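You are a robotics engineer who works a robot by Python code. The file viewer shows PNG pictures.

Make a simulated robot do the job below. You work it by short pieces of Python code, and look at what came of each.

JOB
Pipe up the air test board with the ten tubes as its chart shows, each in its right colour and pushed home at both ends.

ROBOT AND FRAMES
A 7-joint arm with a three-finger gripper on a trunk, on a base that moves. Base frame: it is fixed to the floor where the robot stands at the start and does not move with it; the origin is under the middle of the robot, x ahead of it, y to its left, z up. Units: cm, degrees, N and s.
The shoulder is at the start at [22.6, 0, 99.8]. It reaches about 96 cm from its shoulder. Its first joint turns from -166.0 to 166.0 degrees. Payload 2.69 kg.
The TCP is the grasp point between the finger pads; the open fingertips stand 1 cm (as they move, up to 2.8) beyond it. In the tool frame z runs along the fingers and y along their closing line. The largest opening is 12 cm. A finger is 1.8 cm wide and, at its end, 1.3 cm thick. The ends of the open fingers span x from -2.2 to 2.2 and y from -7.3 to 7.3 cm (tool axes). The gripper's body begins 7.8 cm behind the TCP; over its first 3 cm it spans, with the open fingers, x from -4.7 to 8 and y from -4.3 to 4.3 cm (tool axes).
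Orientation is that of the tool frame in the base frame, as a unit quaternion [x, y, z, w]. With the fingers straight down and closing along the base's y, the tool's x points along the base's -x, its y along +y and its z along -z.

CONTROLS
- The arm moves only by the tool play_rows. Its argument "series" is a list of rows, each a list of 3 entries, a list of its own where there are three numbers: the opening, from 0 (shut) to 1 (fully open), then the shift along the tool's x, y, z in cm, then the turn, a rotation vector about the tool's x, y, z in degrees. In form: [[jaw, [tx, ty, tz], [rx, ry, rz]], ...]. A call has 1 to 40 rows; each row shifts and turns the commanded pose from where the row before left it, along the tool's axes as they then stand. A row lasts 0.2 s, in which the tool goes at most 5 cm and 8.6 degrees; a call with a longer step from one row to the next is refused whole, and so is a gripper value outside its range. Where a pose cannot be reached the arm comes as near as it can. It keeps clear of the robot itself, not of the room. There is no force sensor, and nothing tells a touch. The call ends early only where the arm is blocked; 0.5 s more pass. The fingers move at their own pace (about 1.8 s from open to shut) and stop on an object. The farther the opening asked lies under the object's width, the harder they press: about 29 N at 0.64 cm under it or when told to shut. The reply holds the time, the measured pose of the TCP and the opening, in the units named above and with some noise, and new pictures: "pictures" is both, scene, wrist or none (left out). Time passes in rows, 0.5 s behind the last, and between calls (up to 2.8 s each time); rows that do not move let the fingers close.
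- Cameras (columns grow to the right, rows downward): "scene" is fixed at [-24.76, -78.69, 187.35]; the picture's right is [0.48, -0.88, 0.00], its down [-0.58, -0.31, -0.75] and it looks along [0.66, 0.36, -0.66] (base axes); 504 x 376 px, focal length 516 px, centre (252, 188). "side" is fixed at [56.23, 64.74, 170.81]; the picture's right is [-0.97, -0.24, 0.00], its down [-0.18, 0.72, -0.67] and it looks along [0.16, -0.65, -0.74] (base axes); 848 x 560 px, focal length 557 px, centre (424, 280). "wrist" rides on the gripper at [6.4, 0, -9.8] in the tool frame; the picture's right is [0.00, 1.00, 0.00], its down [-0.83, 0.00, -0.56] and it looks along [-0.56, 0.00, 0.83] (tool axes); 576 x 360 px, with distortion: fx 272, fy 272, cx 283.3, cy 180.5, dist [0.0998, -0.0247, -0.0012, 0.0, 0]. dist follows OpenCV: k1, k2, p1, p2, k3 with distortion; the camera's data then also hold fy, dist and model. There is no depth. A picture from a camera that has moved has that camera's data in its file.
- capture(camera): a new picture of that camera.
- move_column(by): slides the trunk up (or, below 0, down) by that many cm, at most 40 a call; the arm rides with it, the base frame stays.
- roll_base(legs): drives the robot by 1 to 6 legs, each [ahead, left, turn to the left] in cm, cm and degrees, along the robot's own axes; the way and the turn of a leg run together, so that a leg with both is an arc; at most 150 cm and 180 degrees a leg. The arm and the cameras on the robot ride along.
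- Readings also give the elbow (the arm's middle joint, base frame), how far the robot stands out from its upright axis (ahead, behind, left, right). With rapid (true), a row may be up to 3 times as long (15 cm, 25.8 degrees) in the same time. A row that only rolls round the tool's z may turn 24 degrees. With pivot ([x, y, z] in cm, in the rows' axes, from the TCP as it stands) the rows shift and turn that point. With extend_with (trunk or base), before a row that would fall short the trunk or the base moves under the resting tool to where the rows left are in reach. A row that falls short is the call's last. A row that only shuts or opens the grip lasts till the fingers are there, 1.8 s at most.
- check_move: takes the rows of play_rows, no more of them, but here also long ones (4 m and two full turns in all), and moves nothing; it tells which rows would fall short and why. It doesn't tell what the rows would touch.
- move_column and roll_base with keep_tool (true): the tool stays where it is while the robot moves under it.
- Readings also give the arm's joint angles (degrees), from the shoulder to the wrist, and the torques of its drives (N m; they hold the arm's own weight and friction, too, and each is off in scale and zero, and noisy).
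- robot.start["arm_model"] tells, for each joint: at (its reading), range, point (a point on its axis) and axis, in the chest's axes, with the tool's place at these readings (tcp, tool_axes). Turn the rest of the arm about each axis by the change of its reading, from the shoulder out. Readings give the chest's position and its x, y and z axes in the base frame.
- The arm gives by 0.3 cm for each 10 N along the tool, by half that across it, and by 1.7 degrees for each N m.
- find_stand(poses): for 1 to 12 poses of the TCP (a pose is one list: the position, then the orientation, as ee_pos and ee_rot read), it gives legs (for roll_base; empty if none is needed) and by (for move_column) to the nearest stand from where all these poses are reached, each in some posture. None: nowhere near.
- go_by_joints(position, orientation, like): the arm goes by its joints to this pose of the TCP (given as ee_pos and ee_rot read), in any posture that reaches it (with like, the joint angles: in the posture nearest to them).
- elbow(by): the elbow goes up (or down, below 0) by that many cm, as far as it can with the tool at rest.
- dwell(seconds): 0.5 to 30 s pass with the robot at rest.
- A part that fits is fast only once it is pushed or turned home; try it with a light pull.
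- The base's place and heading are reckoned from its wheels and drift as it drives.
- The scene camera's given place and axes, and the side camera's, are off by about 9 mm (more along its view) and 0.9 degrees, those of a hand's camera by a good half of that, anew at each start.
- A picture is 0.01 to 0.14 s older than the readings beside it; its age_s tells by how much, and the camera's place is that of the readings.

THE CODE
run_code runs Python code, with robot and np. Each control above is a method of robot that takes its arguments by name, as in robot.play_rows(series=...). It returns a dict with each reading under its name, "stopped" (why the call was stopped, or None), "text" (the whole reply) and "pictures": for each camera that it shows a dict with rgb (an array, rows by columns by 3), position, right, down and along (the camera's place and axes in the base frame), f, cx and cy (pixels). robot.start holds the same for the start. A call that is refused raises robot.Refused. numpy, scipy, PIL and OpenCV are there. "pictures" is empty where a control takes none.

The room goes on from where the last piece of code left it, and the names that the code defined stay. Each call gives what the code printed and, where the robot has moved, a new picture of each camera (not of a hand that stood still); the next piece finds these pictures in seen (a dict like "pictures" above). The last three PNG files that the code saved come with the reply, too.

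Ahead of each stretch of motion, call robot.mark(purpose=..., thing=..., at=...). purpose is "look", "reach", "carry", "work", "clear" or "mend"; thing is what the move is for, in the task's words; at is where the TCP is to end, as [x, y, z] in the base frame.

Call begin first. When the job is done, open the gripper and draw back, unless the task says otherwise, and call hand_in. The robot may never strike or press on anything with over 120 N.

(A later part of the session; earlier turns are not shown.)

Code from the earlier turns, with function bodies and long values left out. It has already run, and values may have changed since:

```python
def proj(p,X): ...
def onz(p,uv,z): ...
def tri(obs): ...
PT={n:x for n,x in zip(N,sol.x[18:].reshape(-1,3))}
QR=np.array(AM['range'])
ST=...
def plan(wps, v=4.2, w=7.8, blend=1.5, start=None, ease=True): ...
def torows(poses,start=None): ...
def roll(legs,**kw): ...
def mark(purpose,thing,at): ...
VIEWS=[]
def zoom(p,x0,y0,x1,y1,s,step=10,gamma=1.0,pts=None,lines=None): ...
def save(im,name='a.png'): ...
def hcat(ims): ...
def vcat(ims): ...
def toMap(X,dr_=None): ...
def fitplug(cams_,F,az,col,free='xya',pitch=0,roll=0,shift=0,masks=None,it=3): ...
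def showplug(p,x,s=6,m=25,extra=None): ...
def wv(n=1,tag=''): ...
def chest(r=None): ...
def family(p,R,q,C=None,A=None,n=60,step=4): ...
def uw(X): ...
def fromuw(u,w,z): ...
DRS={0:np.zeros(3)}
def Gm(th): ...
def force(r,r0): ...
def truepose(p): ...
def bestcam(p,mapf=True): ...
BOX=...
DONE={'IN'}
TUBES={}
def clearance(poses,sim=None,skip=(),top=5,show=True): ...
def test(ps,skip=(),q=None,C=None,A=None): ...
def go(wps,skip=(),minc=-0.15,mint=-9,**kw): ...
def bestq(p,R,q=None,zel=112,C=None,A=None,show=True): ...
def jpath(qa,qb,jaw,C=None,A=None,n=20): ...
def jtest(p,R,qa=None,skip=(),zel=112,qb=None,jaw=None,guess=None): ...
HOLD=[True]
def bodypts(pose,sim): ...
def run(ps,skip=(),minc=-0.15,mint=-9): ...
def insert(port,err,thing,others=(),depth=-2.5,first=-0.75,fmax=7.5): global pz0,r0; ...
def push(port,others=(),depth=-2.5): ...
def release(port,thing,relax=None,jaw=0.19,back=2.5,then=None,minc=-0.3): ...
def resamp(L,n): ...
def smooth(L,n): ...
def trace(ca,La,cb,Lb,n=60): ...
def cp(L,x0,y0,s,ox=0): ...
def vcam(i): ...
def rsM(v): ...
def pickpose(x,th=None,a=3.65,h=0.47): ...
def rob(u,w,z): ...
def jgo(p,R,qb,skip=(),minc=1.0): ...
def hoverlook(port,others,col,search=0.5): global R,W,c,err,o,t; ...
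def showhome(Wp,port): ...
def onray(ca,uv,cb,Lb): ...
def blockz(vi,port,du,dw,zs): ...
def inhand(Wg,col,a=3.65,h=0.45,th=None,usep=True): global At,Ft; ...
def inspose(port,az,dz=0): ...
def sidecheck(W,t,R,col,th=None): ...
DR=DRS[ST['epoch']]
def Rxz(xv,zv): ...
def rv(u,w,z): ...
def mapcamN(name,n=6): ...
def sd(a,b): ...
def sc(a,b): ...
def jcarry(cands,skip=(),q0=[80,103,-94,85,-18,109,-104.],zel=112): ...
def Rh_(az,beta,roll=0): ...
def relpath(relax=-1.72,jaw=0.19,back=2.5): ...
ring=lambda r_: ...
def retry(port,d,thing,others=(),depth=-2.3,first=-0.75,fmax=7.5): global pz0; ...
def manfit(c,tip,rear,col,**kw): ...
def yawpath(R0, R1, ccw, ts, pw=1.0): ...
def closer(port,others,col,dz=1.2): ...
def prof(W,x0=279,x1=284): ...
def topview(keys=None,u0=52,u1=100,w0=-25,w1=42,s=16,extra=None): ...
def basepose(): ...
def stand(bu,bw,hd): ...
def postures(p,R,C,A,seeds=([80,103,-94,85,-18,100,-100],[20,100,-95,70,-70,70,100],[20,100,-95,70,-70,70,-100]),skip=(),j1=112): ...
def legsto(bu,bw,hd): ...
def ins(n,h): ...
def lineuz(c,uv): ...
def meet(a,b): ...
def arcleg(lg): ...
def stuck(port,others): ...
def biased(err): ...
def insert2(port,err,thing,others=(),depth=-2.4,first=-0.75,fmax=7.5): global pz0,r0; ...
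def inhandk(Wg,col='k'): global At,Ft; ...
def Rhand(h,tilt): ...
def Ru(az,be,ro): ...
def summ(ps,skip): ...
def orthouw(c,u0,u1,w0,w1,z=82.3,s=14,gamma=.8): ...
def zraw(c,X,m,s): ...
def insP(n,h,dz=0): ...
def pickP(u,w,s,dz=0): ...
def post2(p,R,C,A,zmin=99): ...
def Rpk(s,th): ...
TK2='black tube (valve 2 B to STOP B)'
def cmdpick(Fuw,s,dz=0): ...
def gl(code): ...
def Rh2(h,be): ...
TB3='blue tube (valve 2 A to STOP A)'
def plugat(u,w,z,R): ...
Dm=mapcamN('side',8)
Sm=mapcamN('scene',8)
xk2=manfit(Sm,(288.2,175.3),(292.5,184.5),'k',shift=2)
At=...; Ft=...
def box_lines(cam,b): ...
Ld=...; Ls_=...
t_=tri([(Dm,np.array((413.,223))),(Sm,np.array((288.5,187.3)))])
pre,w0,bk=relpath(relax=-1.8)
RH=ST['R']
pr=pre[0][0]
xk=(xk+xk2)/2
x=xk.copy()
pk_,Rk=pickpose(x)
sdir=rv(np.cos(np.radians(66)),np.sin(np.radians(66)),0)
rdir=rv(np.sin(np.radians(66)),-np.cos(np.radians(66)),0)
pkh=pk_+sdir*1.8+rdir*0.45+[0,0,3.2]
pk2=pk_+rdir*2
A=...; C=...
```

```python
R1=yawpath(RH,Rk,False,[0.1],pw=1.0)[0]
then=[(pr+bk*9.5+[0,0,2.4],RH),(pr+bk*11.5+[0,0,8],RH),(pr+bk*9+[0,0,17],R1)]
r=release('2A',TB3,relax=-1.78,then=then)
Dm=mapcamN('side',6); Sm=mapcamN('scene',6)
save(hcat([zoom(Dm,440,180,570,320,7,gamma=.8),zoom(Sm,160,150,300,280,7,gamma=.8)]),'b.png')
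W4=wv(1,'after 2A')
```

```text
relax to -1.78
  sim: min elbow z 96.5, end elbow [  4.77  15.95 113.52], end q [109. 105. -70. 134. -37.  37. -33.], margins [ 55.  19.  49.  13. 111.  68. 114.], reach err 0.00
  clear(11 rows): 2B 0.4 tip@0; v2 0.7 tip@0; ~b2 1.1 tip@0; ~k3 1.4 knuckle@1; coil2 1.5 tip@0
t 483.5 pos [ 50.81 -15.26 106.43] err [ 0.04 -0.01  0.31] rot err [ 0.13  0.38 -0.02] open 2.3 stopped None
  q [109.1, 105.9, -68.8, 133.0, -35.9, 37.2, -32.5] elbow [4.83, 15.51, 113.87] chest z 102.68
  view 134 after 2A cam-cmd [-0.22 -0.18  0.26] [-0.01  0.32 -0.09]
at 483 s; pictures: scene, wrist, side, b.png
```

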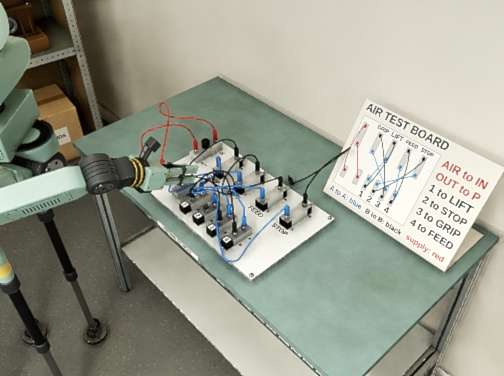

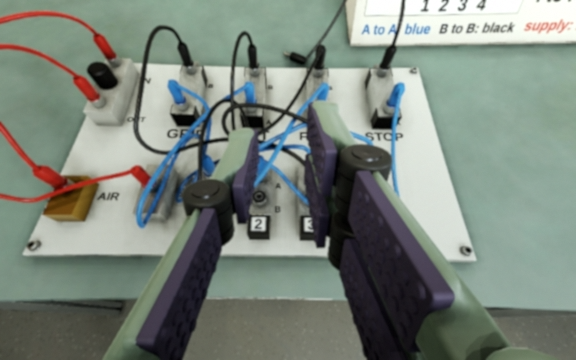

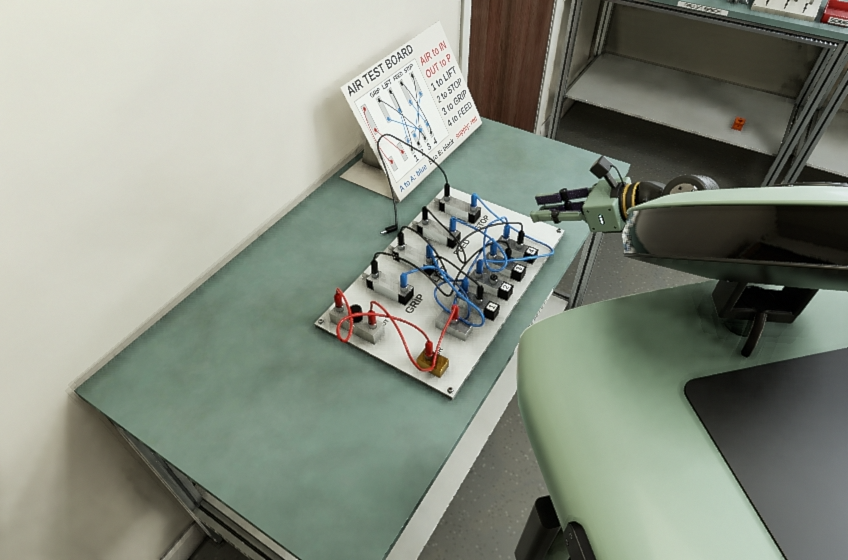

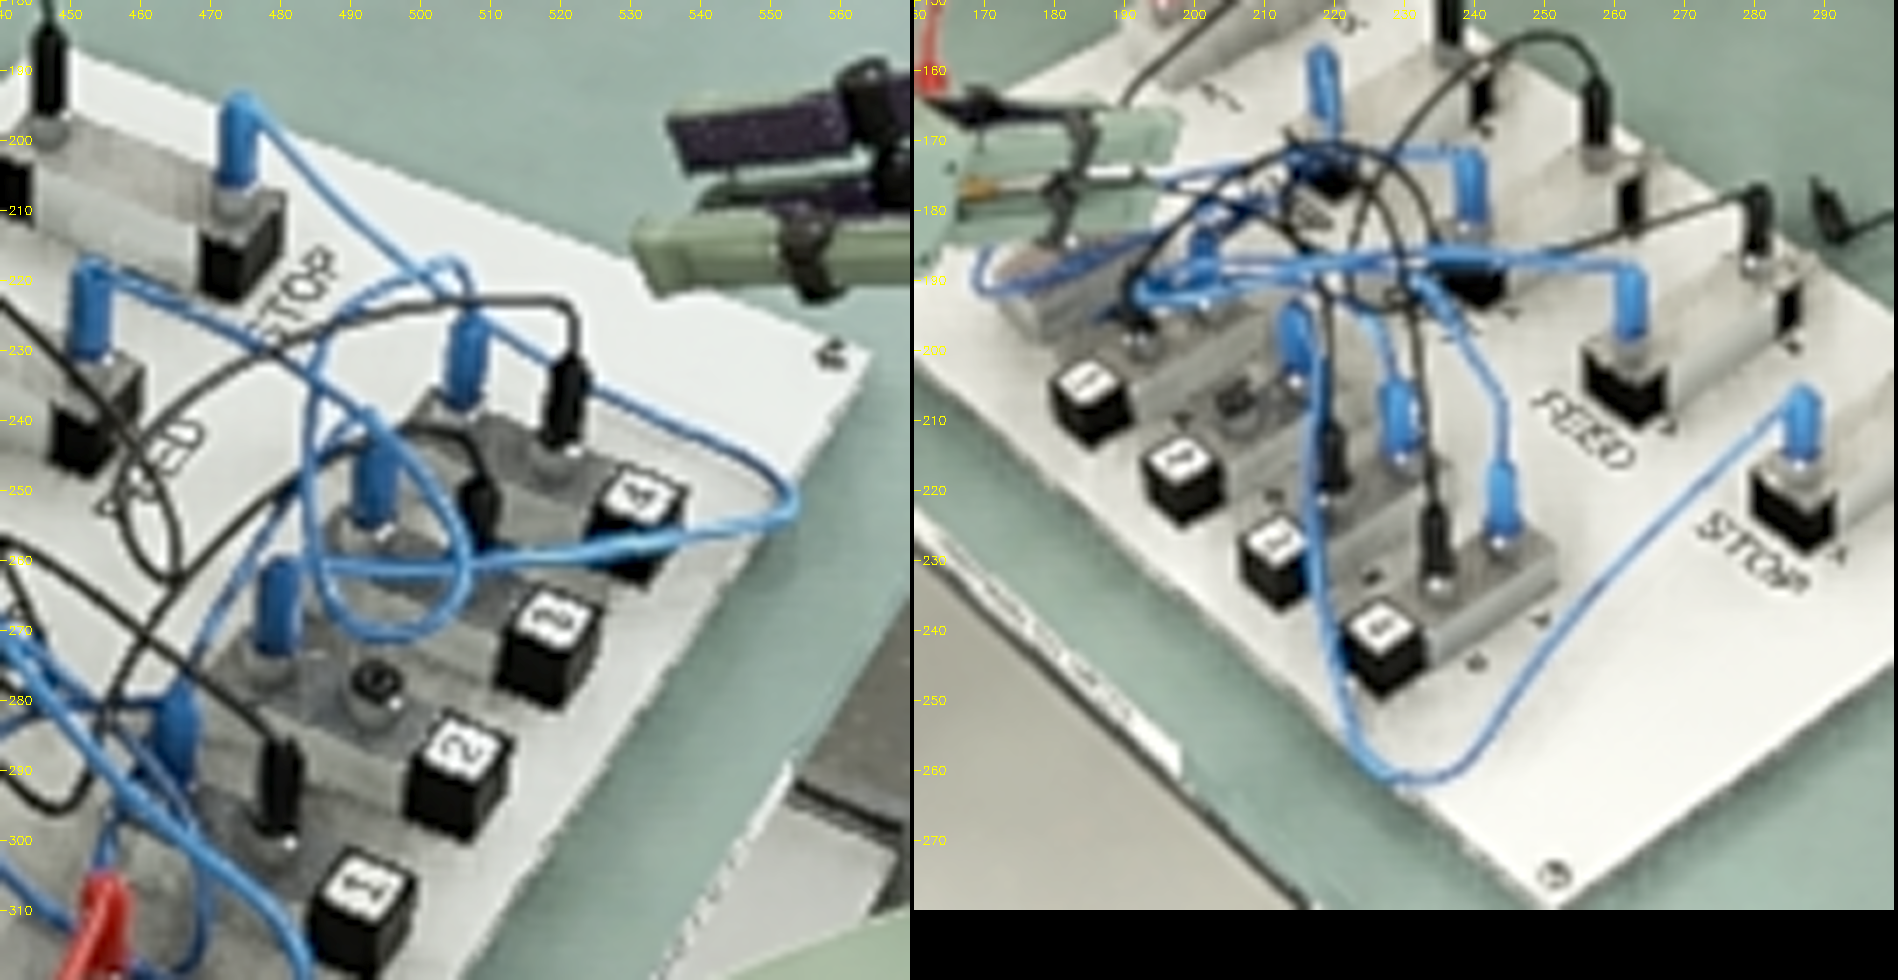

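```python
TUBES['b3']=trace(Dm,[(480,260),(490,261),(505,260.5),(520,259),(535,257),(547,255),(553,251),(549,246),(538,241),(522,233),(508,225),(496,215),(485,203),(475,194)],Sm,[(215,195),(217.5,200),(217.5,210),(217,220),(217.5,232),(220,246),(224,257),(231,262),(239,258),(247,246),(257,233),(268,222),(278,212),(286,206)])
lg=arcleg(legsto(16.5,48.5,-44.5)); print(lg)
C,A=stand(16.5,48.5,-44.5); ppre=pkh+sdir*2+[0,0,9]
m,q,e=post2(ppre,Rk,C,A); print(m,q,e)
mark('reach',TK2,pk_)
r=roll([lg]); DRS[ST['epoch']]=DR.copy(); print(basepose())
qb=bestq(ppre,Rk,q,110); qb,b=jtest(ppre,Rk,qb=qb)
```

```text
len 42.8 mean gap 0.16 [[65.0, 5.0, 90.0], [63.0, 3.0, 88.0], [61.0, -0.0, 87.0], [58.0, -3.0, 86.0], [57.0, -6.0, 85.0], [55.0, -10.0, 84.0], [58.0, -12.0, 84.0], [62.0, -11.0, 85.0], [65.0, -11.0, 86.0], [69.0, -11.0, 87.0], [72.0, -11.0, 89.0], [76.0, -12.0, 90.0]]
[3.5657106021198492, -0.052850395200278365, 1.3261864129188154]
20.101801239374396 [ 10.26 107.9  -97.22  41.78 -53.08  94.25 103.54] [ 55.52   6.59 113.32]
t: 484.6
ee_pos: [53.64, -18.2, 106.3]
ee_rot: [0.849, -0.131, 0.506, 0.079]
opening: 2.3
joint angles: [109.1, 105.7, -68.9, 133.1, -36.0, 37.0, -32.6]
joint torques: [0.01, 10.72, 8.06, -5.24, 0.44, -1.34, -0.01]
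elbow: [7.09, 11.98, 113.63]
trunk travel left (down, up): [-60.4, 0.9]
robot x, y, heading: [31.05, 39.72, -64.3]
stands out: [66.0, 30.6, 30.6, 41.1]
chest position: [36.52, 28.23, 102.68]
chest axes: [[0.4315, -0.9021, -0.0005], [0.9021, 0.4315, 0.0], [0.0002, -0.0004, 1.0]]
(np.float64(16.65469210211744), np.float64(48.43930680297579), np.float64(-44.22618641291881))
  bestq [ 11. 105. -89.  43. -61.  97. 106.] [ 53.05 -13.54 111.99]
  joint path uwz [[59.0, -3.0, 107.0], [65.0, -7.0, 106.0], [70.0, -9.0, 105.0], [77.0, -9.0, 103.0], [82.0, -8.0, 101.0], [88.0, -5.0, 99.0], [92.0, 0.0, 98.0]]
  sim: min elbow z 112.0, end elbow [ 53.05 -13.54 111.99], end q [ 11. 105. -89.  43. -61.  97. 106.], margins [ 60.  18.  58.  18. 103.  18.  66.], reach err 0.00
  clear(20 rows): FB 5.2 tip@16; ~k2 5.4 tip@13; ~k4 5.9 tip@16; SB 7.3 tip@13; ~b4 7.5 tip@5
at 485 s; pictures: scene, wrist, side
```

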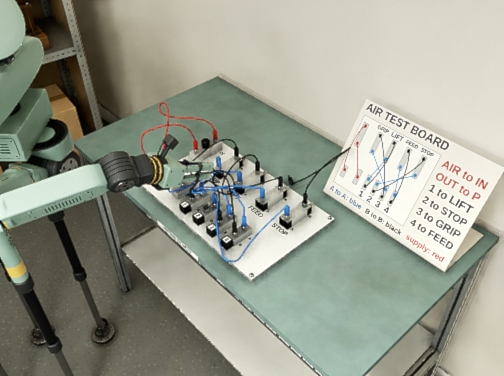

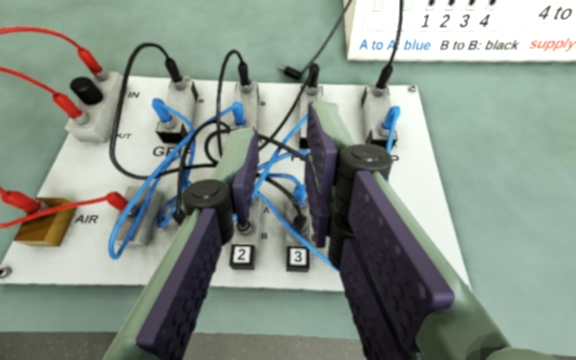

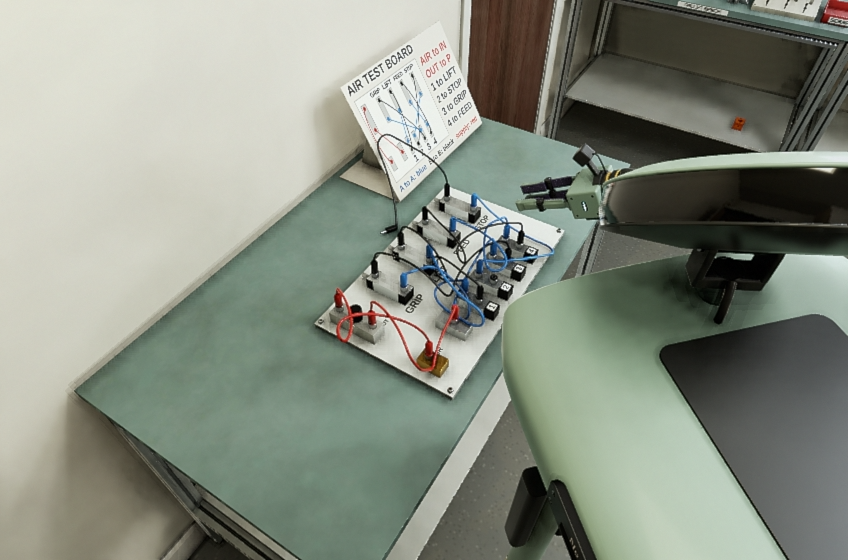

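```python
mark('reach',TK2,pk_)
r=jgo(ppre,Rk,qb)
W5=wv(1,'above k2 second'); c=bestcam(W5)
edge=[fromuw(88.2,w_,83.1) for w_ in np.linspace(-10,15,12)]
save(zoom(W5,150,20,420,260,4,gamma=.7,lines=[(proj(c,edge),(255,255,0))],pts=proj(c,[xk[:3],PT['FB']+[0,0,3.1],PT['LB']+[0,0,3.1],fromuw(87,-1.8,84.4)])),'a.png')
```

```text
t 488.6 pos [ 86.78 -29.22  97.66] err [ 0.   -0.07  0.04] rot err [-0.17 -0.08 -0.07] open 2.3 stopped None
  q [11.0, 105.3, -90.3, 42.8, -59.8, 95.9, 105.4] elbow [53.21, -13.57, 112.24] chest z 102.82
  view 135 above k2 second cam-cmd [0.03 0.02 0.01] [-0.11 -0.06 -0.12]
at 489 s; pictures: scene, wrist, side, a.png
```

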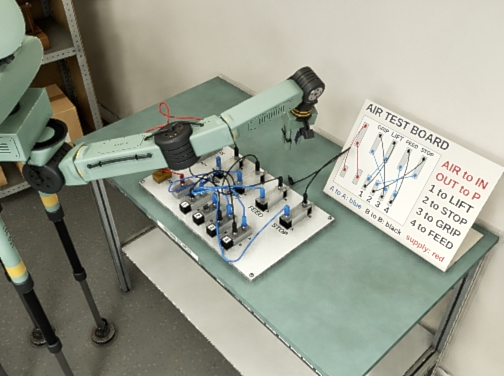

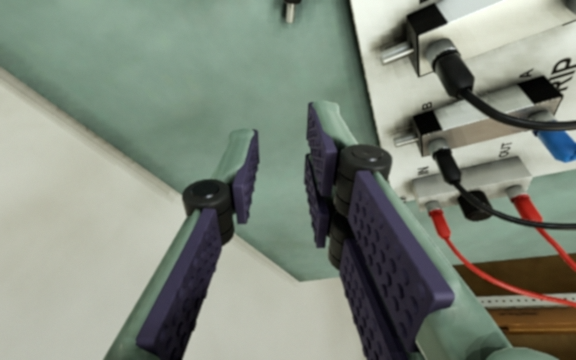

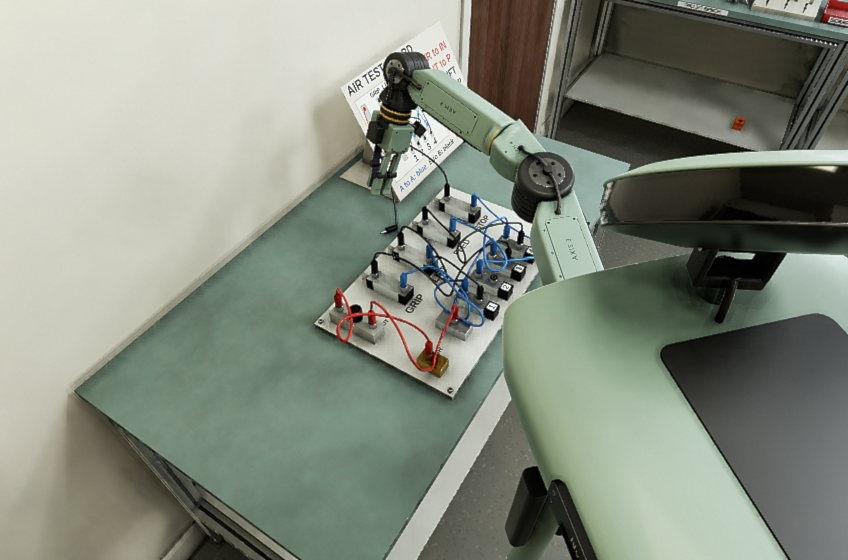

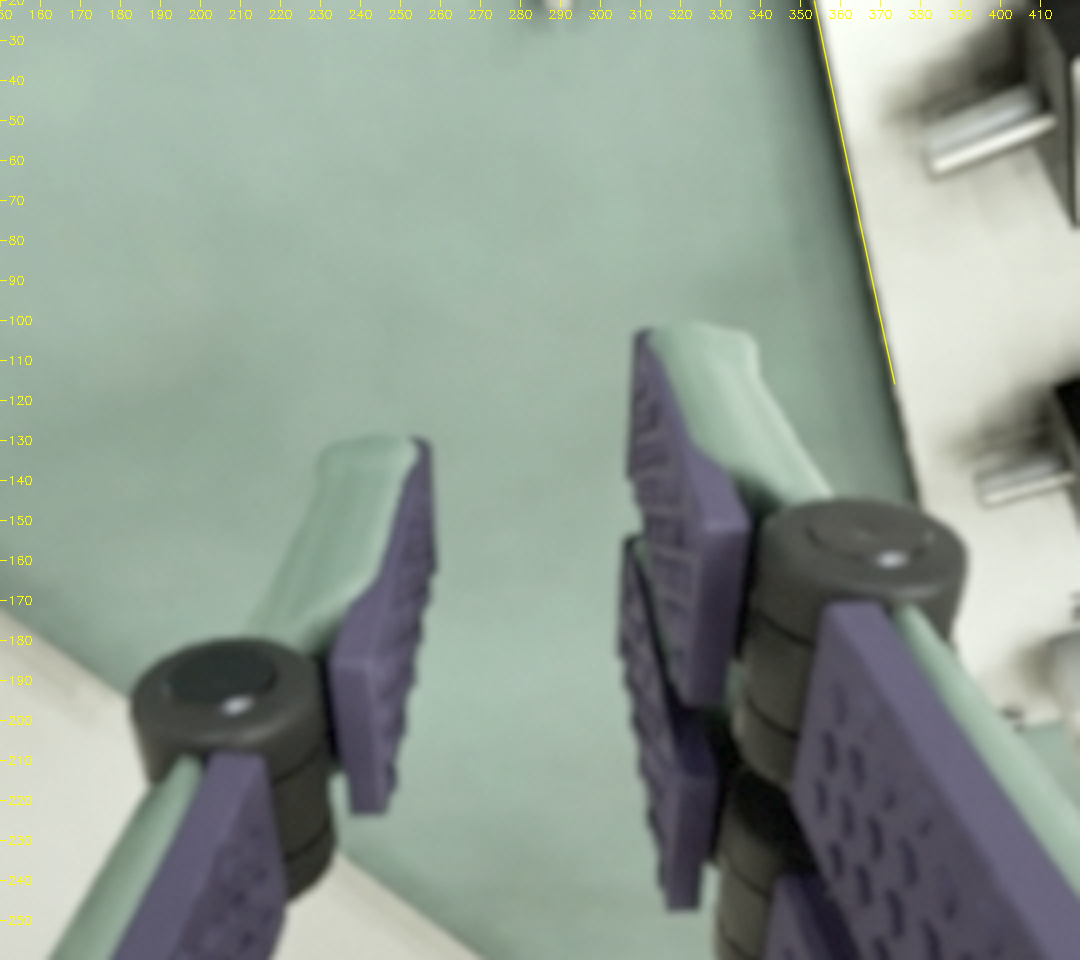

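```python
r=go([(pkh+sdir*0.6+[0,0,3.5],Rk,.22),(pkh,Rk,.22)],v=3.0)
Wh=wv(1,'over k2 second'); c=bestcam(Wh)
x1,e,E=fitplug([c],xk[:3],xk[3],'k',shift=14); print(x1,uw(x1[:3]),x1[3]+18.69,e)
edge=[fromuw(88.2,w_,83.1) for w_ in np.linspace(-10,15,12)]
save(hcat([zoom(Wh,200,0,420,200,4.5,gamma=.7,lines=[(proj(c,edge),(255,255,0))],pts=proj(c,[fromuw(87,-1.8,84.4)])),showplug(c,x1,7,15)]),'a.png')
```

```text
sim: min elbow z 108.0, end elbow [ 50.5  -15.3  108.03], end q [ 16.  99. -93.  50. -62.  89. 104.], margins [148.  20.  54.  42. 102.  20.  67.], reach err 0.00
  clear(5 rows): ~k2 0.9 cam@4; board 2.3 tip@4; rod3 2.7 tip@4; table 3.3 tip@4; c3 3.5 tip@4
t 490.2 pos [ 85.29 -30.48  88.49] err [-0.1   0.11 -0.13] rot err [ 0.03  0.01 -0.03] open 2.65 stopped None
  q [15.5, 98.6, -92.8, 49.7, -62.3, 88.6, 104.2] elbow [50.28, -15.11, 107.92] chest z 102.82
  view 136 over k2 second cam-cmd [-0.1   0.07 -0.01] [0.06 0.03 0.04]
[ 87.69 -26.94  82.55  42.51   0.     0.  ] [91.7   2.58 82.55] 61.20481045262309 1.2160907205850846
at 490 s; pictures: scene, wrist, side, a.png
```

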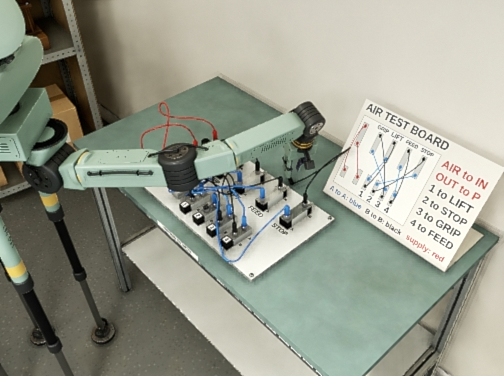

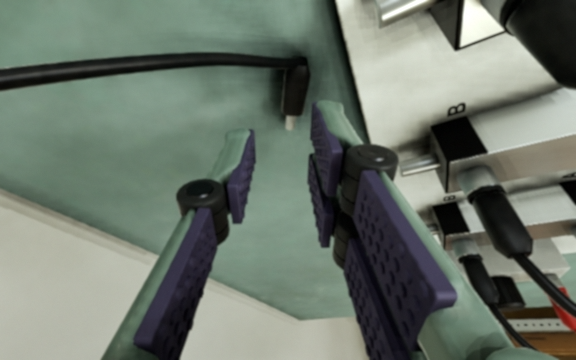

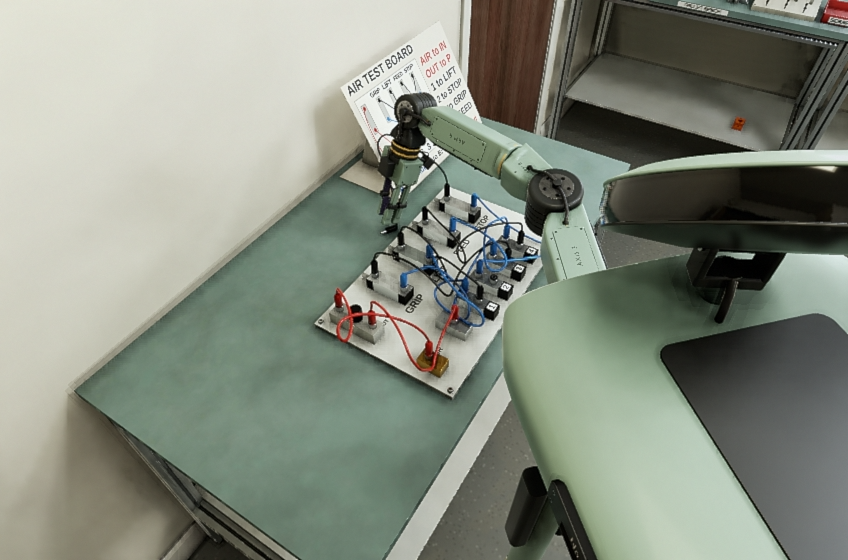

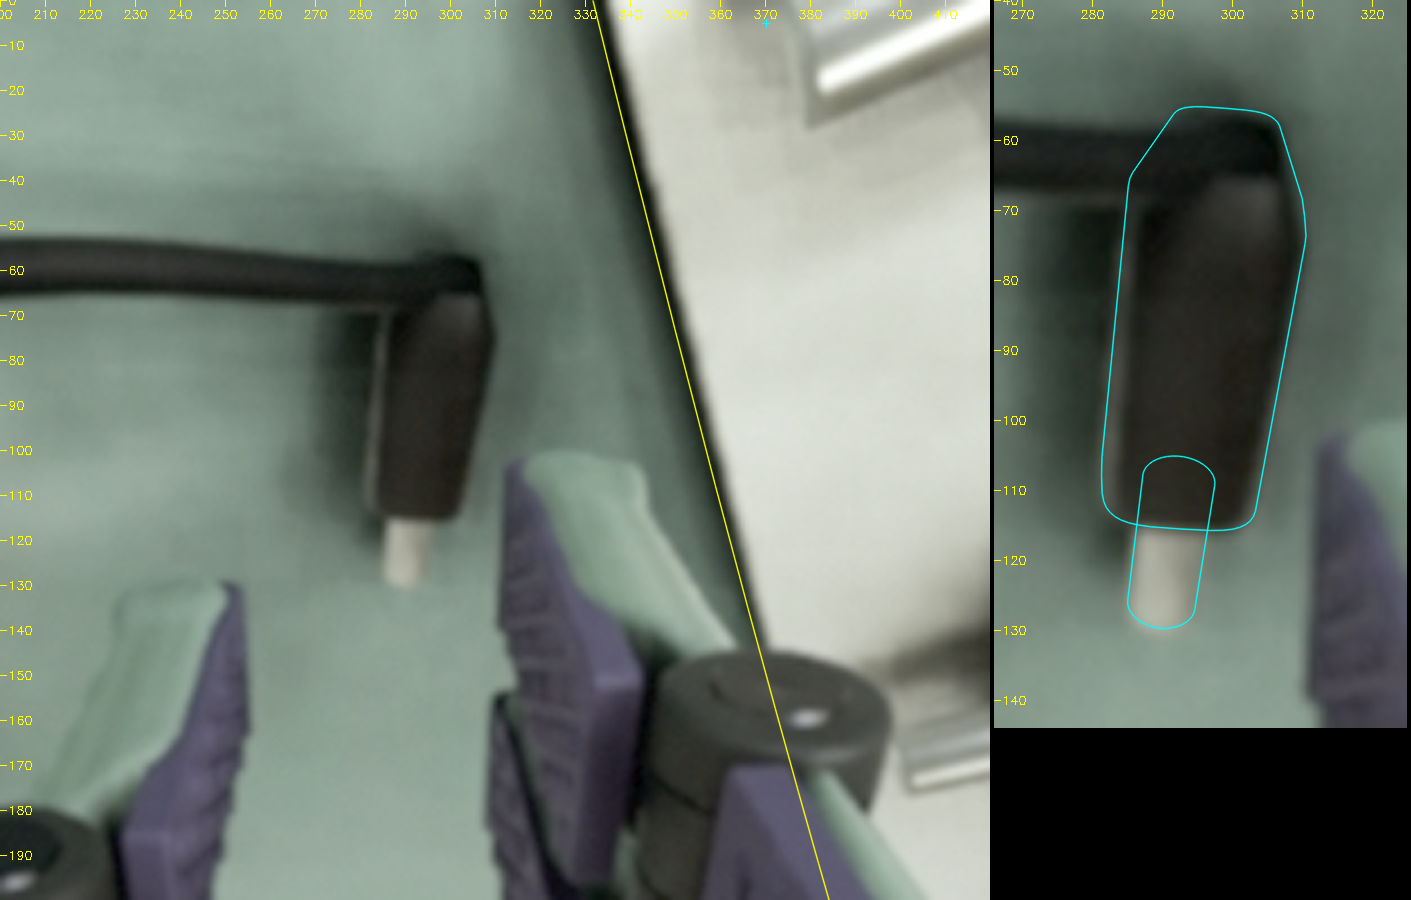

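```python
print('rod end',uw(onz(c,np.array([379.,15]),84.4)),'edge',[uw(onz(c,np.array(q,float),83.1)).round(2) for q in [(335,5),(351,70),(369,135)]])
xs=x1.copy(); xs[3]=63.5-18.69
pp,Rp=pickpose(xs); t_,R_=truepose(Wh); pc=pp-(t_-ST['p']); Rc=ST['R']@R_.T@Rp
sdir=rv(np.cos(np.radians(63.5)),np.sin(np.radians(63.5)),0); rdir=rv(np.sin(np.radians(63.5)),-np.cos(np.radians(63.5)),0)
pa=pc+sdir*1.5+rdir*0.42; pb=pc+rdir*1.15
ps=plan([(pa+[0,0,1.6],Rc),(pa+[0,0,.3],Rc)],v=1.6,blend=.3)
ps+=plan([(pa+rdir*.45-sdir*.6+[0,0,.3],Rc),(pb+[0,0,.3],Rc)],start=ps[-1],v=0.9,blend=.3)
mark('reach',TK2,pb); rb=ST['last']
r=run(ps,minc=-.1); print(force(r,rb))
Wh2=wv(1,'astride k2 second'); c=bestcam(Wh2)
x2,e,E=fitplug([c],x1[:3]+toMap(rdir*.5)-toMap(rdir*0),x1[3],'k',shift=14); print(x2,uw(x2[:3]),x2[3]+18.69,e)
save(hcat([zoom(Wh2,200,60,420,260,4.5,gamma=.7),showplug(c,x2,7,15)]),'a.png')
```

```text
rod end [86.76 -1.35 84.4 ] edge [array([88.13, -1.76, 83.1 ]), array([88.12,  1.23, 83.1 ]), array([88.05,  5.97, 83.1 ])]
  sim: min elbow z 106.7, end elbow [ 50.07 -15.59 106.65], end q [ 16.  96. -94.  50. -63.  86. 105.], margins [147.  26.  53.  48. 101.  27.  64.], reach err 0.00
  clear(8 rows): ~k2 0.0 cam@7; table 0.5 tip@7; board 0.5 tip@7; rod3 1.3 tip@7; FB 2.0 body@4
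t 492.2 pos [ 84.8  -31.8   85.75] err [-0.05 -0.03 -0.03] rot err [-0.12 -0.03  0.2 ] open 2.68 stopped None
  q [16.0, 96.4, -93.9, 48.8, -63.3, 86.3, 104.1] elbow [50.22, -15.3, 106.66] chest z 102.82
[ 0.33  0.35 -1.34]
  view 137 astride k2 second cam-cmd [-0.13 -0.1   0.  ] [0.02 0.07 0.3 ]
[ 87.7  -27.61  82.55  45.1    0.     0.  ] [91.92  1.95 82.55] 63.78639754945738 1.2664585108280235
at 492 s; pictures: scene, wrist, side, a.png
```

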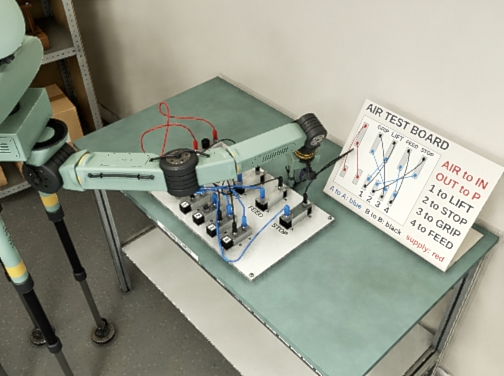

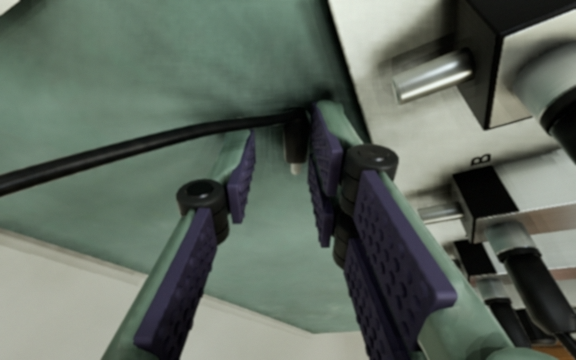

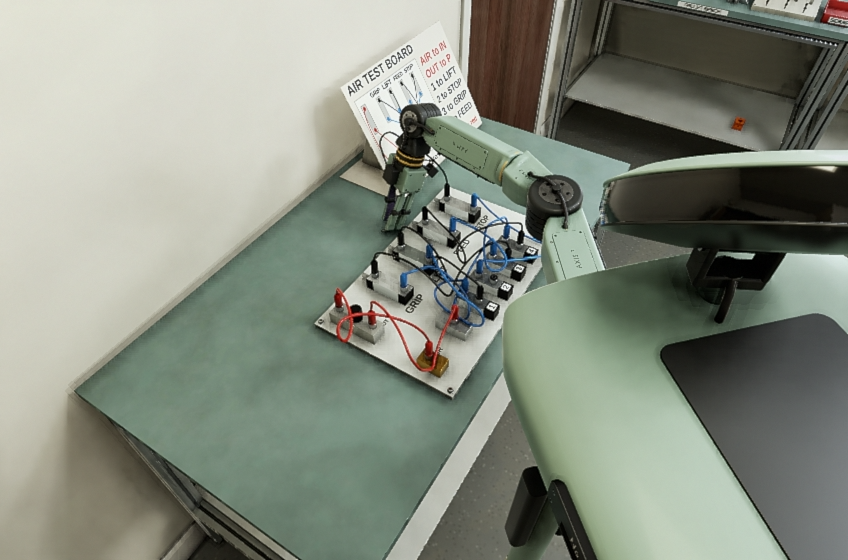

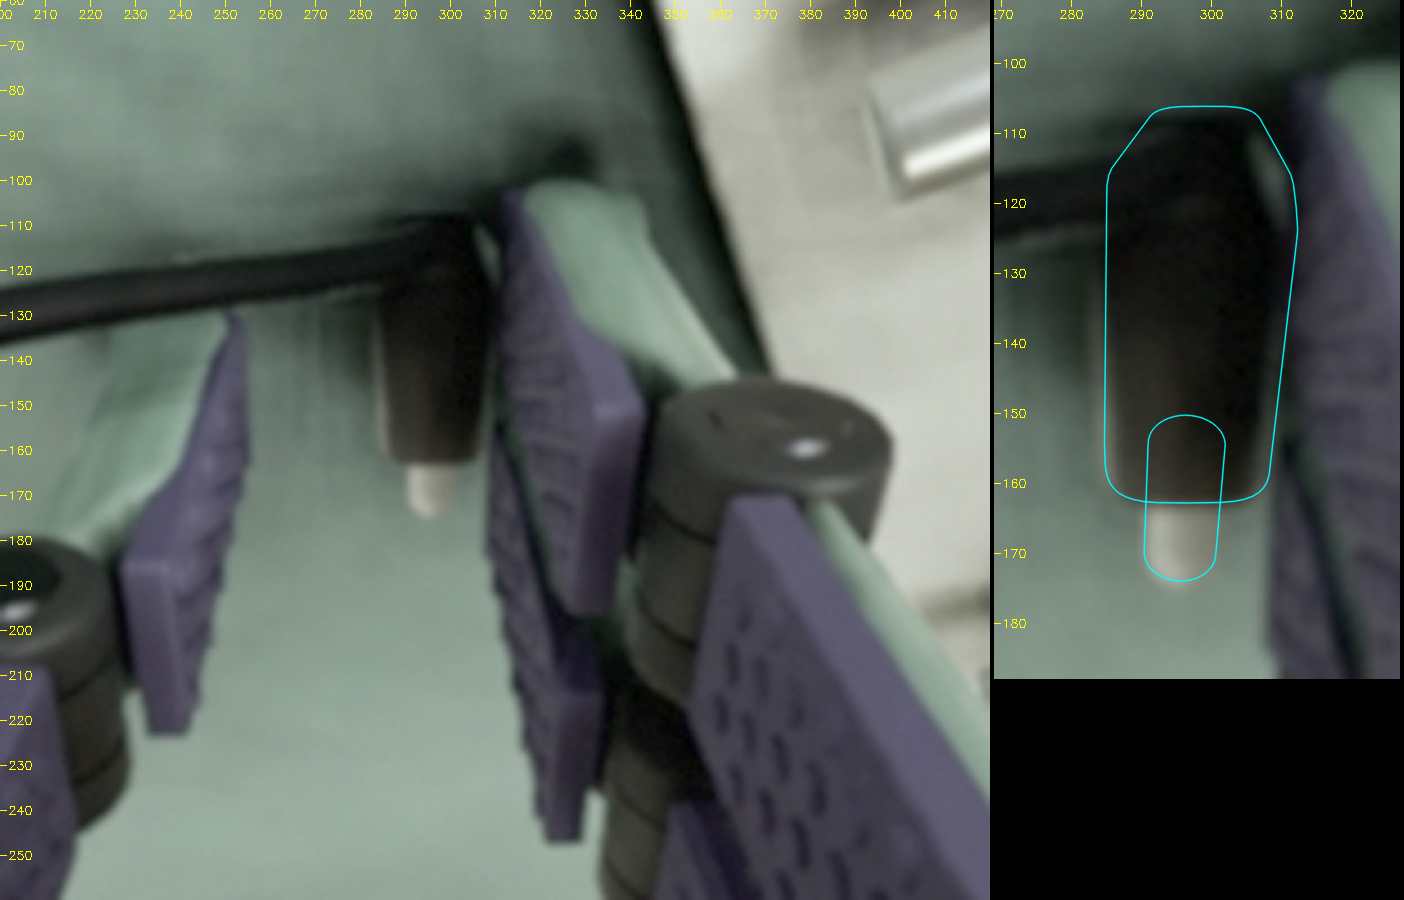

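```python
xs=x2.copy(); xs[3]=63.6-18.69
pp,Rp=pickpose(xs,a=3.5); t_,R_=truepose(Wh2); pc=pp-(t_-ST['p'])+rdir*0.62; Rc=ST['R']
d=pc-ST['p']; print(d@sdir,d@rdir,d[2])
mark('reach',TK2,pc)
ps=[(ST['p']+d*.6,Rc,.22),(pc,Rc,.22),(pc,Rc,.22),(pc,Rc,0.0)]
r=run(ps,minc=-.3)
Wg=wv(1,'grip k2b'); im=inhandk(Wg); print(Ft,At)
save(hcat([im,zoom(Wg,200,80,370,260,4,gamma=.6)]),'a.png')
```

```text
-0.21482915744626743 -0.1596726546952116 -0.35075765146115145
  sim: min elbow z 106.5, end elbow [ 49.75 -15.69 106.5 ], end q [ 17.  96. -94.  50. -63.  86. 105.], margins [147.  28.  53.  48. 101.  29.  67.], reach err 0.00
  clear(4 rows): table 0.1 tip@1; ~k2 0.1 cam@3; board 0.3 tip@2; rod3 0.9 knuckle@2; FB 1.8 body@3
t 493.8 pos [ 84.6  -31.88  85.57] err [ 0.02 -0.07  0.14] rot err [-0.06  0.12  0.23] open 1.3 stopped None
  q [16.5, 96.3, -94.0, 49.5, -63.4, 86.0, 104.3] elbow [49.99, -15.48, 106.08] chest z 102.82
  view 138 grip k2b cam-cmd [-0.09 -0.05  0.13] [ 0.01 -0.    0.27]
  in hand [-1.23  0.03  3.52] 1.08 pitch free [-1.21  0.02  3.51] [ 3.58 -2.92] 1.04
  Ft [-1.29 -0.08  3.58]
[-1.29 -0.08  3.58] [-0.94  0.    0.34]
at 494 s; pictures: scene, wrist, side, a.png
```

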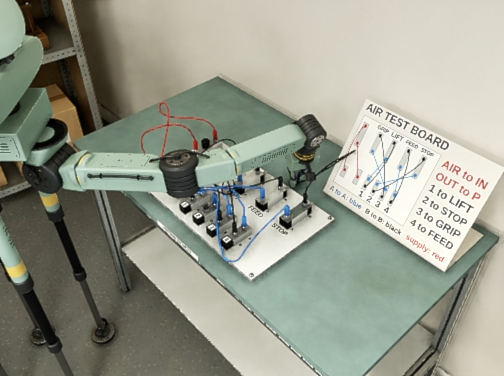

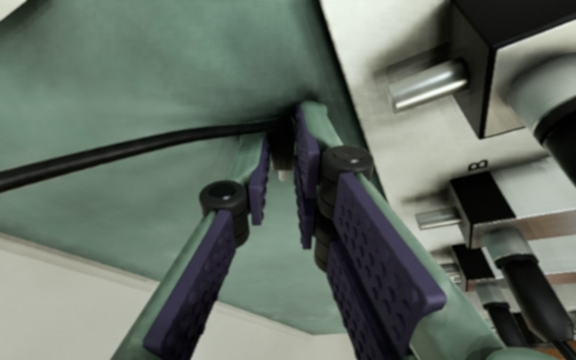

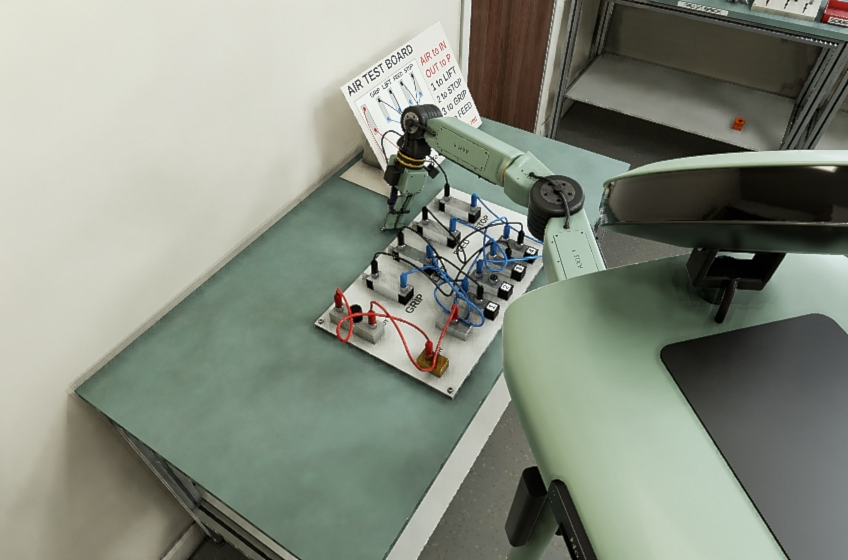

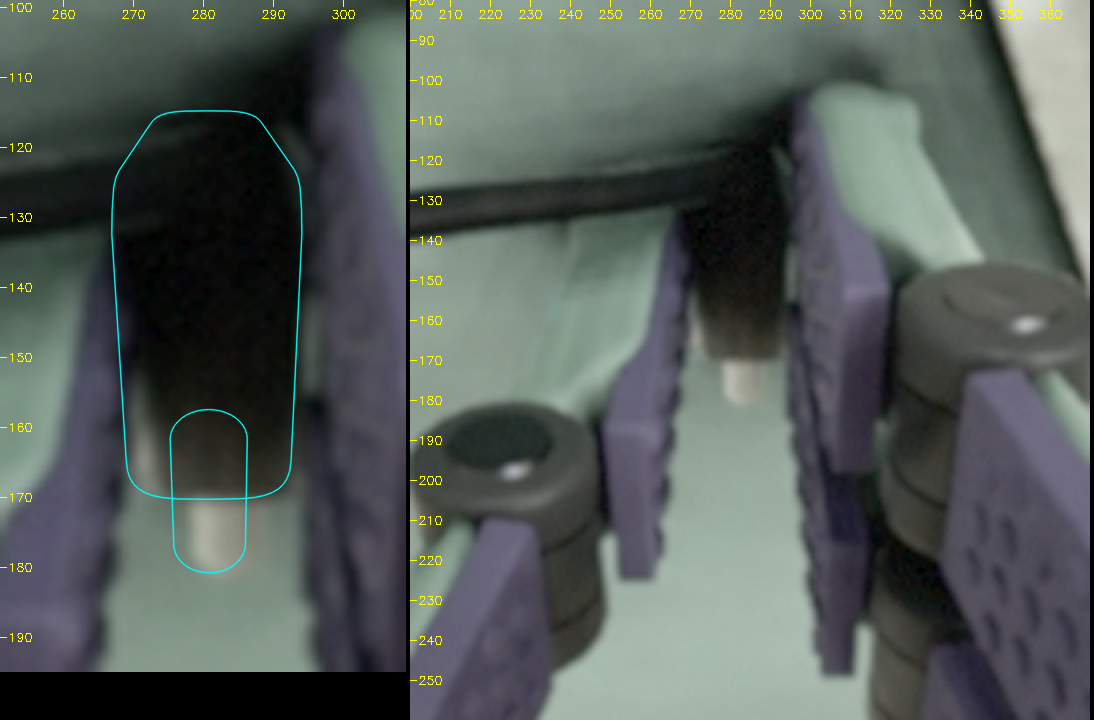

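```python
Ft[1]=0.02
R0=ST['R']; H2=20; pH,RH=insP('2B',H2,1.4); hd=rv(np.cos(np.radians(H2)),np.sin(np.radians(H2)),0)
for pw in (1.0,):
  Rs=yawpath(R0,RH,True,[0.03,0.22,0.5,0.78,1.0],pw=pw)
  wps=[(ST['p']+sdir*1.5+rdir*.4+[0,0,3],R0),(plugat(93,6,92,Rs[0]),Rs[0]),(plugat(89,9,103,Rs[1]),Rs[1]),(plugat(79,10,109,Rs[2]),Rs[2]),(plugat(68,7,109,Rs[3]),Rs[3]),(plugat(58,3.5,105,Rs[4]),Rs[4])]
  ps=plan(wps); sim,a,b=test(ps,skip=['k2'])
  for s_,p_ in zip(sim[::3],ps[::3]): 
    top=uw(toMap(p_[0]+p_[1]@(Ft-At*3.1))); print(s_[0].round(0),uw(toMap(s_[1][3])).round(0),top.round(0),np.linalg.norm(top-[83.6,-11.7,90.1]).round(0))
  ps2=plan([(pH-hd*8+[0,0,8],RH),(pH-hd*6.5+[0,0,.6],RH),(pH,RH)],start=ps[-1]); sim2,a,b=test(ps2,skip=['k2','2B'],q=sim[-1][0]); print([s[0].round(0).tolist() for s in sim2[::2]])
print(robot.check_move(series=torows(ps))['text'])
```

```text
sim: min elbow z 83.3, end elbow [19.95 -3.03 83.33], end q [ 72.  53. -31. 125. -65.  91. -17.], margins [92.  5. 54. 15. 75. 10. 65.], reach err 0.00
  clear(25 rows): table 1.6 plug@0; board 1.6 tip@0; rod3 2.4 tip@0; FB 3.2 body@0; c3 3.6 knuckle@0
[ 16.  97. -93.  49. -63.  87. 105.] [ 54.   3. 107.] [92. -0. 84.] 15.0
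[ 13. 107. -91.  51. -62.  96. 104.] [ 55.   6. 113.] [91.  4. 95.] 18.0
[ 10. 116. -89.  55. -67. 105.  92.] [ 55.   8. 119.] [ 89.   6. 103.] 23.0
[ 22. 119. -79.  78. -74. 103.  84.] [ 48.   5. 121.] [ 85.   7. 107.] 25.0
[ 33. 117. -64.  97. -82. 103.  74.] [ 43.   3. 121.] [ 81.   8. 111.] 29.0
[ 49. 105. -50. 118. -88.  97.  60.] [ 34.  -2. 114.] [ 75.   8. 112.] 30.0
[ 62.  88. -40. 130. -88.  89.  36.] [ 25.  -3. 104.] [ 69.   7. 112.] 32.0
[ 70.  64. -34. 131. -76.  86.   3.] [21.  1. 89.] [ 63.   5. 110.] 33.0
[ 72.  53. -31. 125. -65.  91. -17.] [21.  4. 83.] [ 58.   4. 108.] 35.0
  sim: min elbow z 71.9, end elbow [27.59  5.76 71.94], end q [ 78.  27. -46. 132. -82.  95. -31.], margins [ 83.  74. 101.  15.  82.  14. 140.], reach err 0.00
  clear(7 rows): ~b4 -0.1 tip@6; ~k3 1.8 tip@6; 2A 2.1 plug@6; ~b3 2.3 tip@6; coil2 2.4 plug@5
[[74.0, 50.0, -32.0, 126.0, -66.0, 92.0, -19.0], [79.0, 37.0, -35.0, 128.0, -69.0, 99.0, -27.0], [81.0, 28.0, -43.0, 131.0, -78.0, 99.0, -32.0], [78.0, 27.0, -46.0, 132.0, -82.0, 95.0, -31.0]]
every row is in reach
at 494 s; pictures: scene, wrist, side
```

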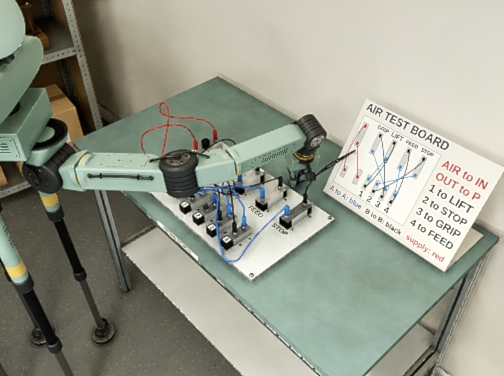

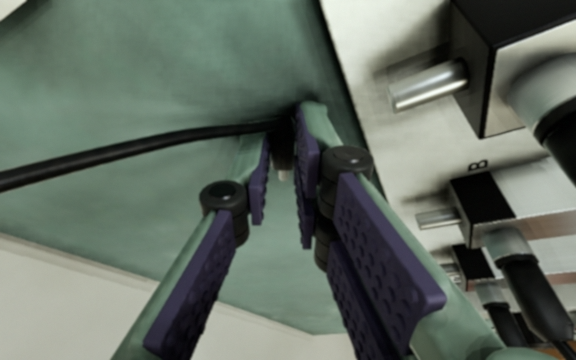

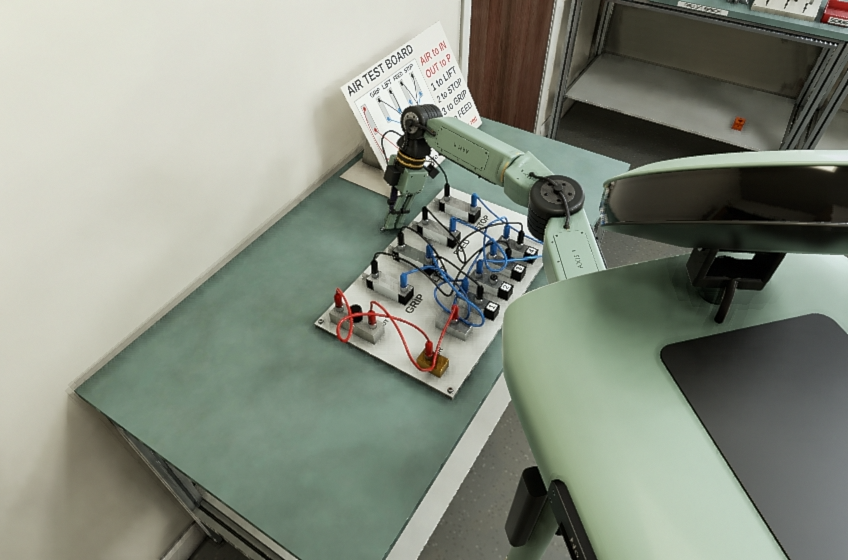

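```python
Rs=yawpath(R0,RH,True,[0.03,0.12],pw=1.0)
wps=[(ST['p']+sdir*1.5+rdir*.4+[0,0,3],R0),(plugat(93,6,92,Rs[0]),Rs[0]),(plugat(89,11,104,Rs[1]),Rs[1])]
ps=plan(wps); sim,a,b=test(ps,skip=['k2']); qa=sim[-1][0]
pf=plugat(56.5,3.5,102,RH); C,A=chest()
for qq,el in family(pf,RH,np.array([95,90,-80,130,-50,50,-40.]),step=10,n=8): print(qq.round(0),uw(toMap(el)).round(0))
qb=bestq(pf,RH,np.array([95,90,-80,130,-50,50,-40.]),104)
pj,sj=jpath(qa,qb,0.0)
for p_ in pj[::2]:
    top=uw(toMap(p_[0]+p_[1]@(Ft-At*3.1))); print(top.round(0),np.linalg.norm(top-[83.6,-11.7,90.1]).round(0),end='; ')
print(); clearance(pj,sj,['k2'])
ps2=plan([(pH-hd*8+[0,0,6],RH),(pH-hd*6.5+[0,0,.6],RH),(pH,RH),(pH-[0,0,3],RH)],start=(pf,RH,0)); sim2,a,b=test(ps2,skip=['k2','2B'],q=qb); print([s[0].round(0).tolist() for s in sim2[::2]])
```

```text
sim: min elbow z 107.3, end elbow [ 52.09 -11.41 118.52], end q [ 12. 115. -86.  54. -62. 106. 105.], margins [148.   9.  53.  47. 101.   9.  65.], reach err 0.00
  clear(8 rows): table 1.5 plug@0; board 1.6 tip@0; rod3 2.3 tip@0; FB 3.1 body@0; SB 3.4 cam@0
[113. 119. -88. 126.  11.  51. -93.] [  5.  17. 120.]
[112. 114. -86. 126.   5.  50. -87.] [  4.  16. 118.]
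[112. 110. -83. 126.  -1.  50. -81.] [  3.  16. 115.]
[111. 105. -81. 126.  -7.  50. -75.] [  3.  15. 113.]
[110. 101. -79. 126. -13.  51. -70.] [  2.  14. 110.]
[109.  96. -77. 126. -19.  53. -64.] [  2.  14. 107.]
[108.  91. -74. 126. -25.  54. -58.] [  3.  13. 104.]
[107.  86. -72. 126. -31.  57. -53.] [  3.  12. 102.]
[105.  81. -69. 126. -36.  60. -47.] [ 4. 11. 99.]
[103.  76. -66. 126. -41.  63. -43.] [ 5. 11. 96.]
[100.  71. -62. 126. -46.  67. -38.] [ 6. 10. 93.]
[ 97.  67. -58. 126. -50.  71. -34.] [ 8.  9. 90.]
[ 94.  62. -54. 126. -54.  75. -31.] [10.  9. 88.]
[ 90.  58. -49. 126. -57.  80. -27.] [13.  8. 85.]
[ 85.  54. -44. 126. -60.  85. -25.] [15.  7. 84.]
[ 81.  50. -39. 126. -63.  89. -22.] [18.  7. 82.]
[ 75.  47. -33. 126. -66.  93. -20.] [20.  7. 81.]
  bestq [108.  90. -74. 126. -26.  55. -57.] [  5.61  10.98 103.93]
[ 87.   6. 103.] 22.0; [ 85.   3. 101.] 18.0; [82.  1. 99.] 16.0; [79. -1. 98.] 14.0; [75. -1. 98.] 15.0; [72. -2. 98.] 17.0; [68. -1. 99.] 21.0; [ 65.  -0. 101.] 24.0; [ 61.   1. 102.] 28.0; [ 58.   3. 104.] 32.0; 
  clear(20 rows): ~k4 0.9 plug@10; ~b4 1.2 tip@11; ~k3 3.2 plug@13; ~b2 4.0 plug@11; 3A 6.0 tip@11
  sim: min elbow z 97.5, end elbow [ 6.76  8.22 97.48], end q [103.  82. -96. 132. -43.  41. -63.], margins [ 52.  35.  51.  15. 121.  59. 108.], reach err 0.00
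  clear(7 rows): v2 -0.0 plug@6; ~b4 0.3 tip@4; coil2 0.5 tip@6; ~b3 1.5 tip@6; coil3 1.8 knuckle@6
[[109.0, 89.0, -76.0, 127.0, -27.0, 55.0, -59.0], [112.0, 83.0, -86.0, 129.0, -34.0, 54.0, -64.0], [105.0, 84.0, -92.0, 132.0, -40.0, 43.0, -62.0], [103.0, 82.0, -96.0, 132.0, -43.0, 41.0, -63.0]]
at 494 s; pictures: none, as the robot has not moved
```

```python
Rs=yawpath(R0,RH,True,[0.03,0.22,0.5,0.62],pw=1.0)
wps=[(ST['p']+sdir*1.5+rdir*.4+[0,0,3],R0),(plugat(93,6,92,Rs[0]),Rs[0]),(plugat(88.5,8.5,102,Rs[1]),Rs[1]),(plugat(79,9,108,Rs[2]),Rs[2]),(plugat(74,8,109,Rs[3]),Rs[3])]
ps=plan(wps); sim,a,b=test(ps,skip=['k2']); qa=sim[-1][0]
pf=plugat(56.5,3.5,104,RH)
qb=bestq(pf,RH,np.array([95,90,-80,130,-50,50,-40.]),106)
pj,sj=jpath(qa,qb,0.0)
for p_ in pj[::2]:
    top=uw(toMap(p_[0]+p_[1]@(Ft-At*3.1))); print(top.round(0),np.linalg.norm(top-[83.6,-11.7,90.1]).round(0),end='; ')
print(); clearance(pj,sj,['k2'])
ps2=plan([(pH-hd*8+[0,0,6],RH),(pH-hd*6.5+[0,0,.6],RH),(pH,RH),(pH-[0,0,3],RH)],start=(pf,RH,0)); sim2,a,b=test(ps2,skip=['k2','2B'],q=qb); print([s[0].round(0).tolist() for s in sim2[::2]])
```

```text
sim: min elbow z 107.3, end elbow [ 30.33 -13.07 115.44], end q [ 48. 107. -52. 116. -88.  98.  60.], margins [116.   6.  54.  31.  76.  11.  65.], reach err 0.00
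  clear(17 rows): table 1.6 plug@0; board 1.6 tip@0; rod3 2.4 tip@0; FB 3.2 body@0; SB 3.5 cam@0
  bestq [108.  93. -72. 125. -23.  55. -57.] [  5.71  11.01 105.77]
[ 74.   7. 110.] 29.0; [ 72.   6. 107.] 27.0; [ 70.   6. 105.] 27.0; [ 68.   6. 103.] 27.0; [ 66.   6. 102.] 28.0; [ 64.   7. 102.] 29.0; [ 63.   7. 103.] 31.0; [ 61.   6. 103.] 32.0; [ 59.   5. 105.] 33.0; [ 58.   4. 106.] 35.0; 
  clear(20 rows): ~b4 4.1 plug@11; ~k3 5.6 plug@8; ~k4 7.5 plug@5; ~b2 7.7 plug@8; 2A 8.7 plug@9
  sim: min elbow z 98.3, end elbow [ 6.68  8.11 98.34], end q [103.  83. -97. 132. -41.  40. -65.], margins [ 52.  32.  50.  15. 123.  60. 106.], reach err 0.00
  clear(8 rows): v2 -0.0 plug@7; ~b4 0.4 tip@5; coil2 0.5 tip@7; ~b3 1.5 tip@7; coil3 1.8 knuckle@7
[[109.0, 92.0, -74.0, 126.0, -24.0, 55.0, -58.0], [112.0, 86.0, -83.0, 128.0, -30.0, 55.0, -64.0], [109.0, 84.0, -91.0, 131.0, -36.0, 48.0, -66.0], [103.0, 84.0, -95.0, 132.0, -40.0, 40.0, -64.0]]
at 494 s; pictures: none, as the robot has not moved
```

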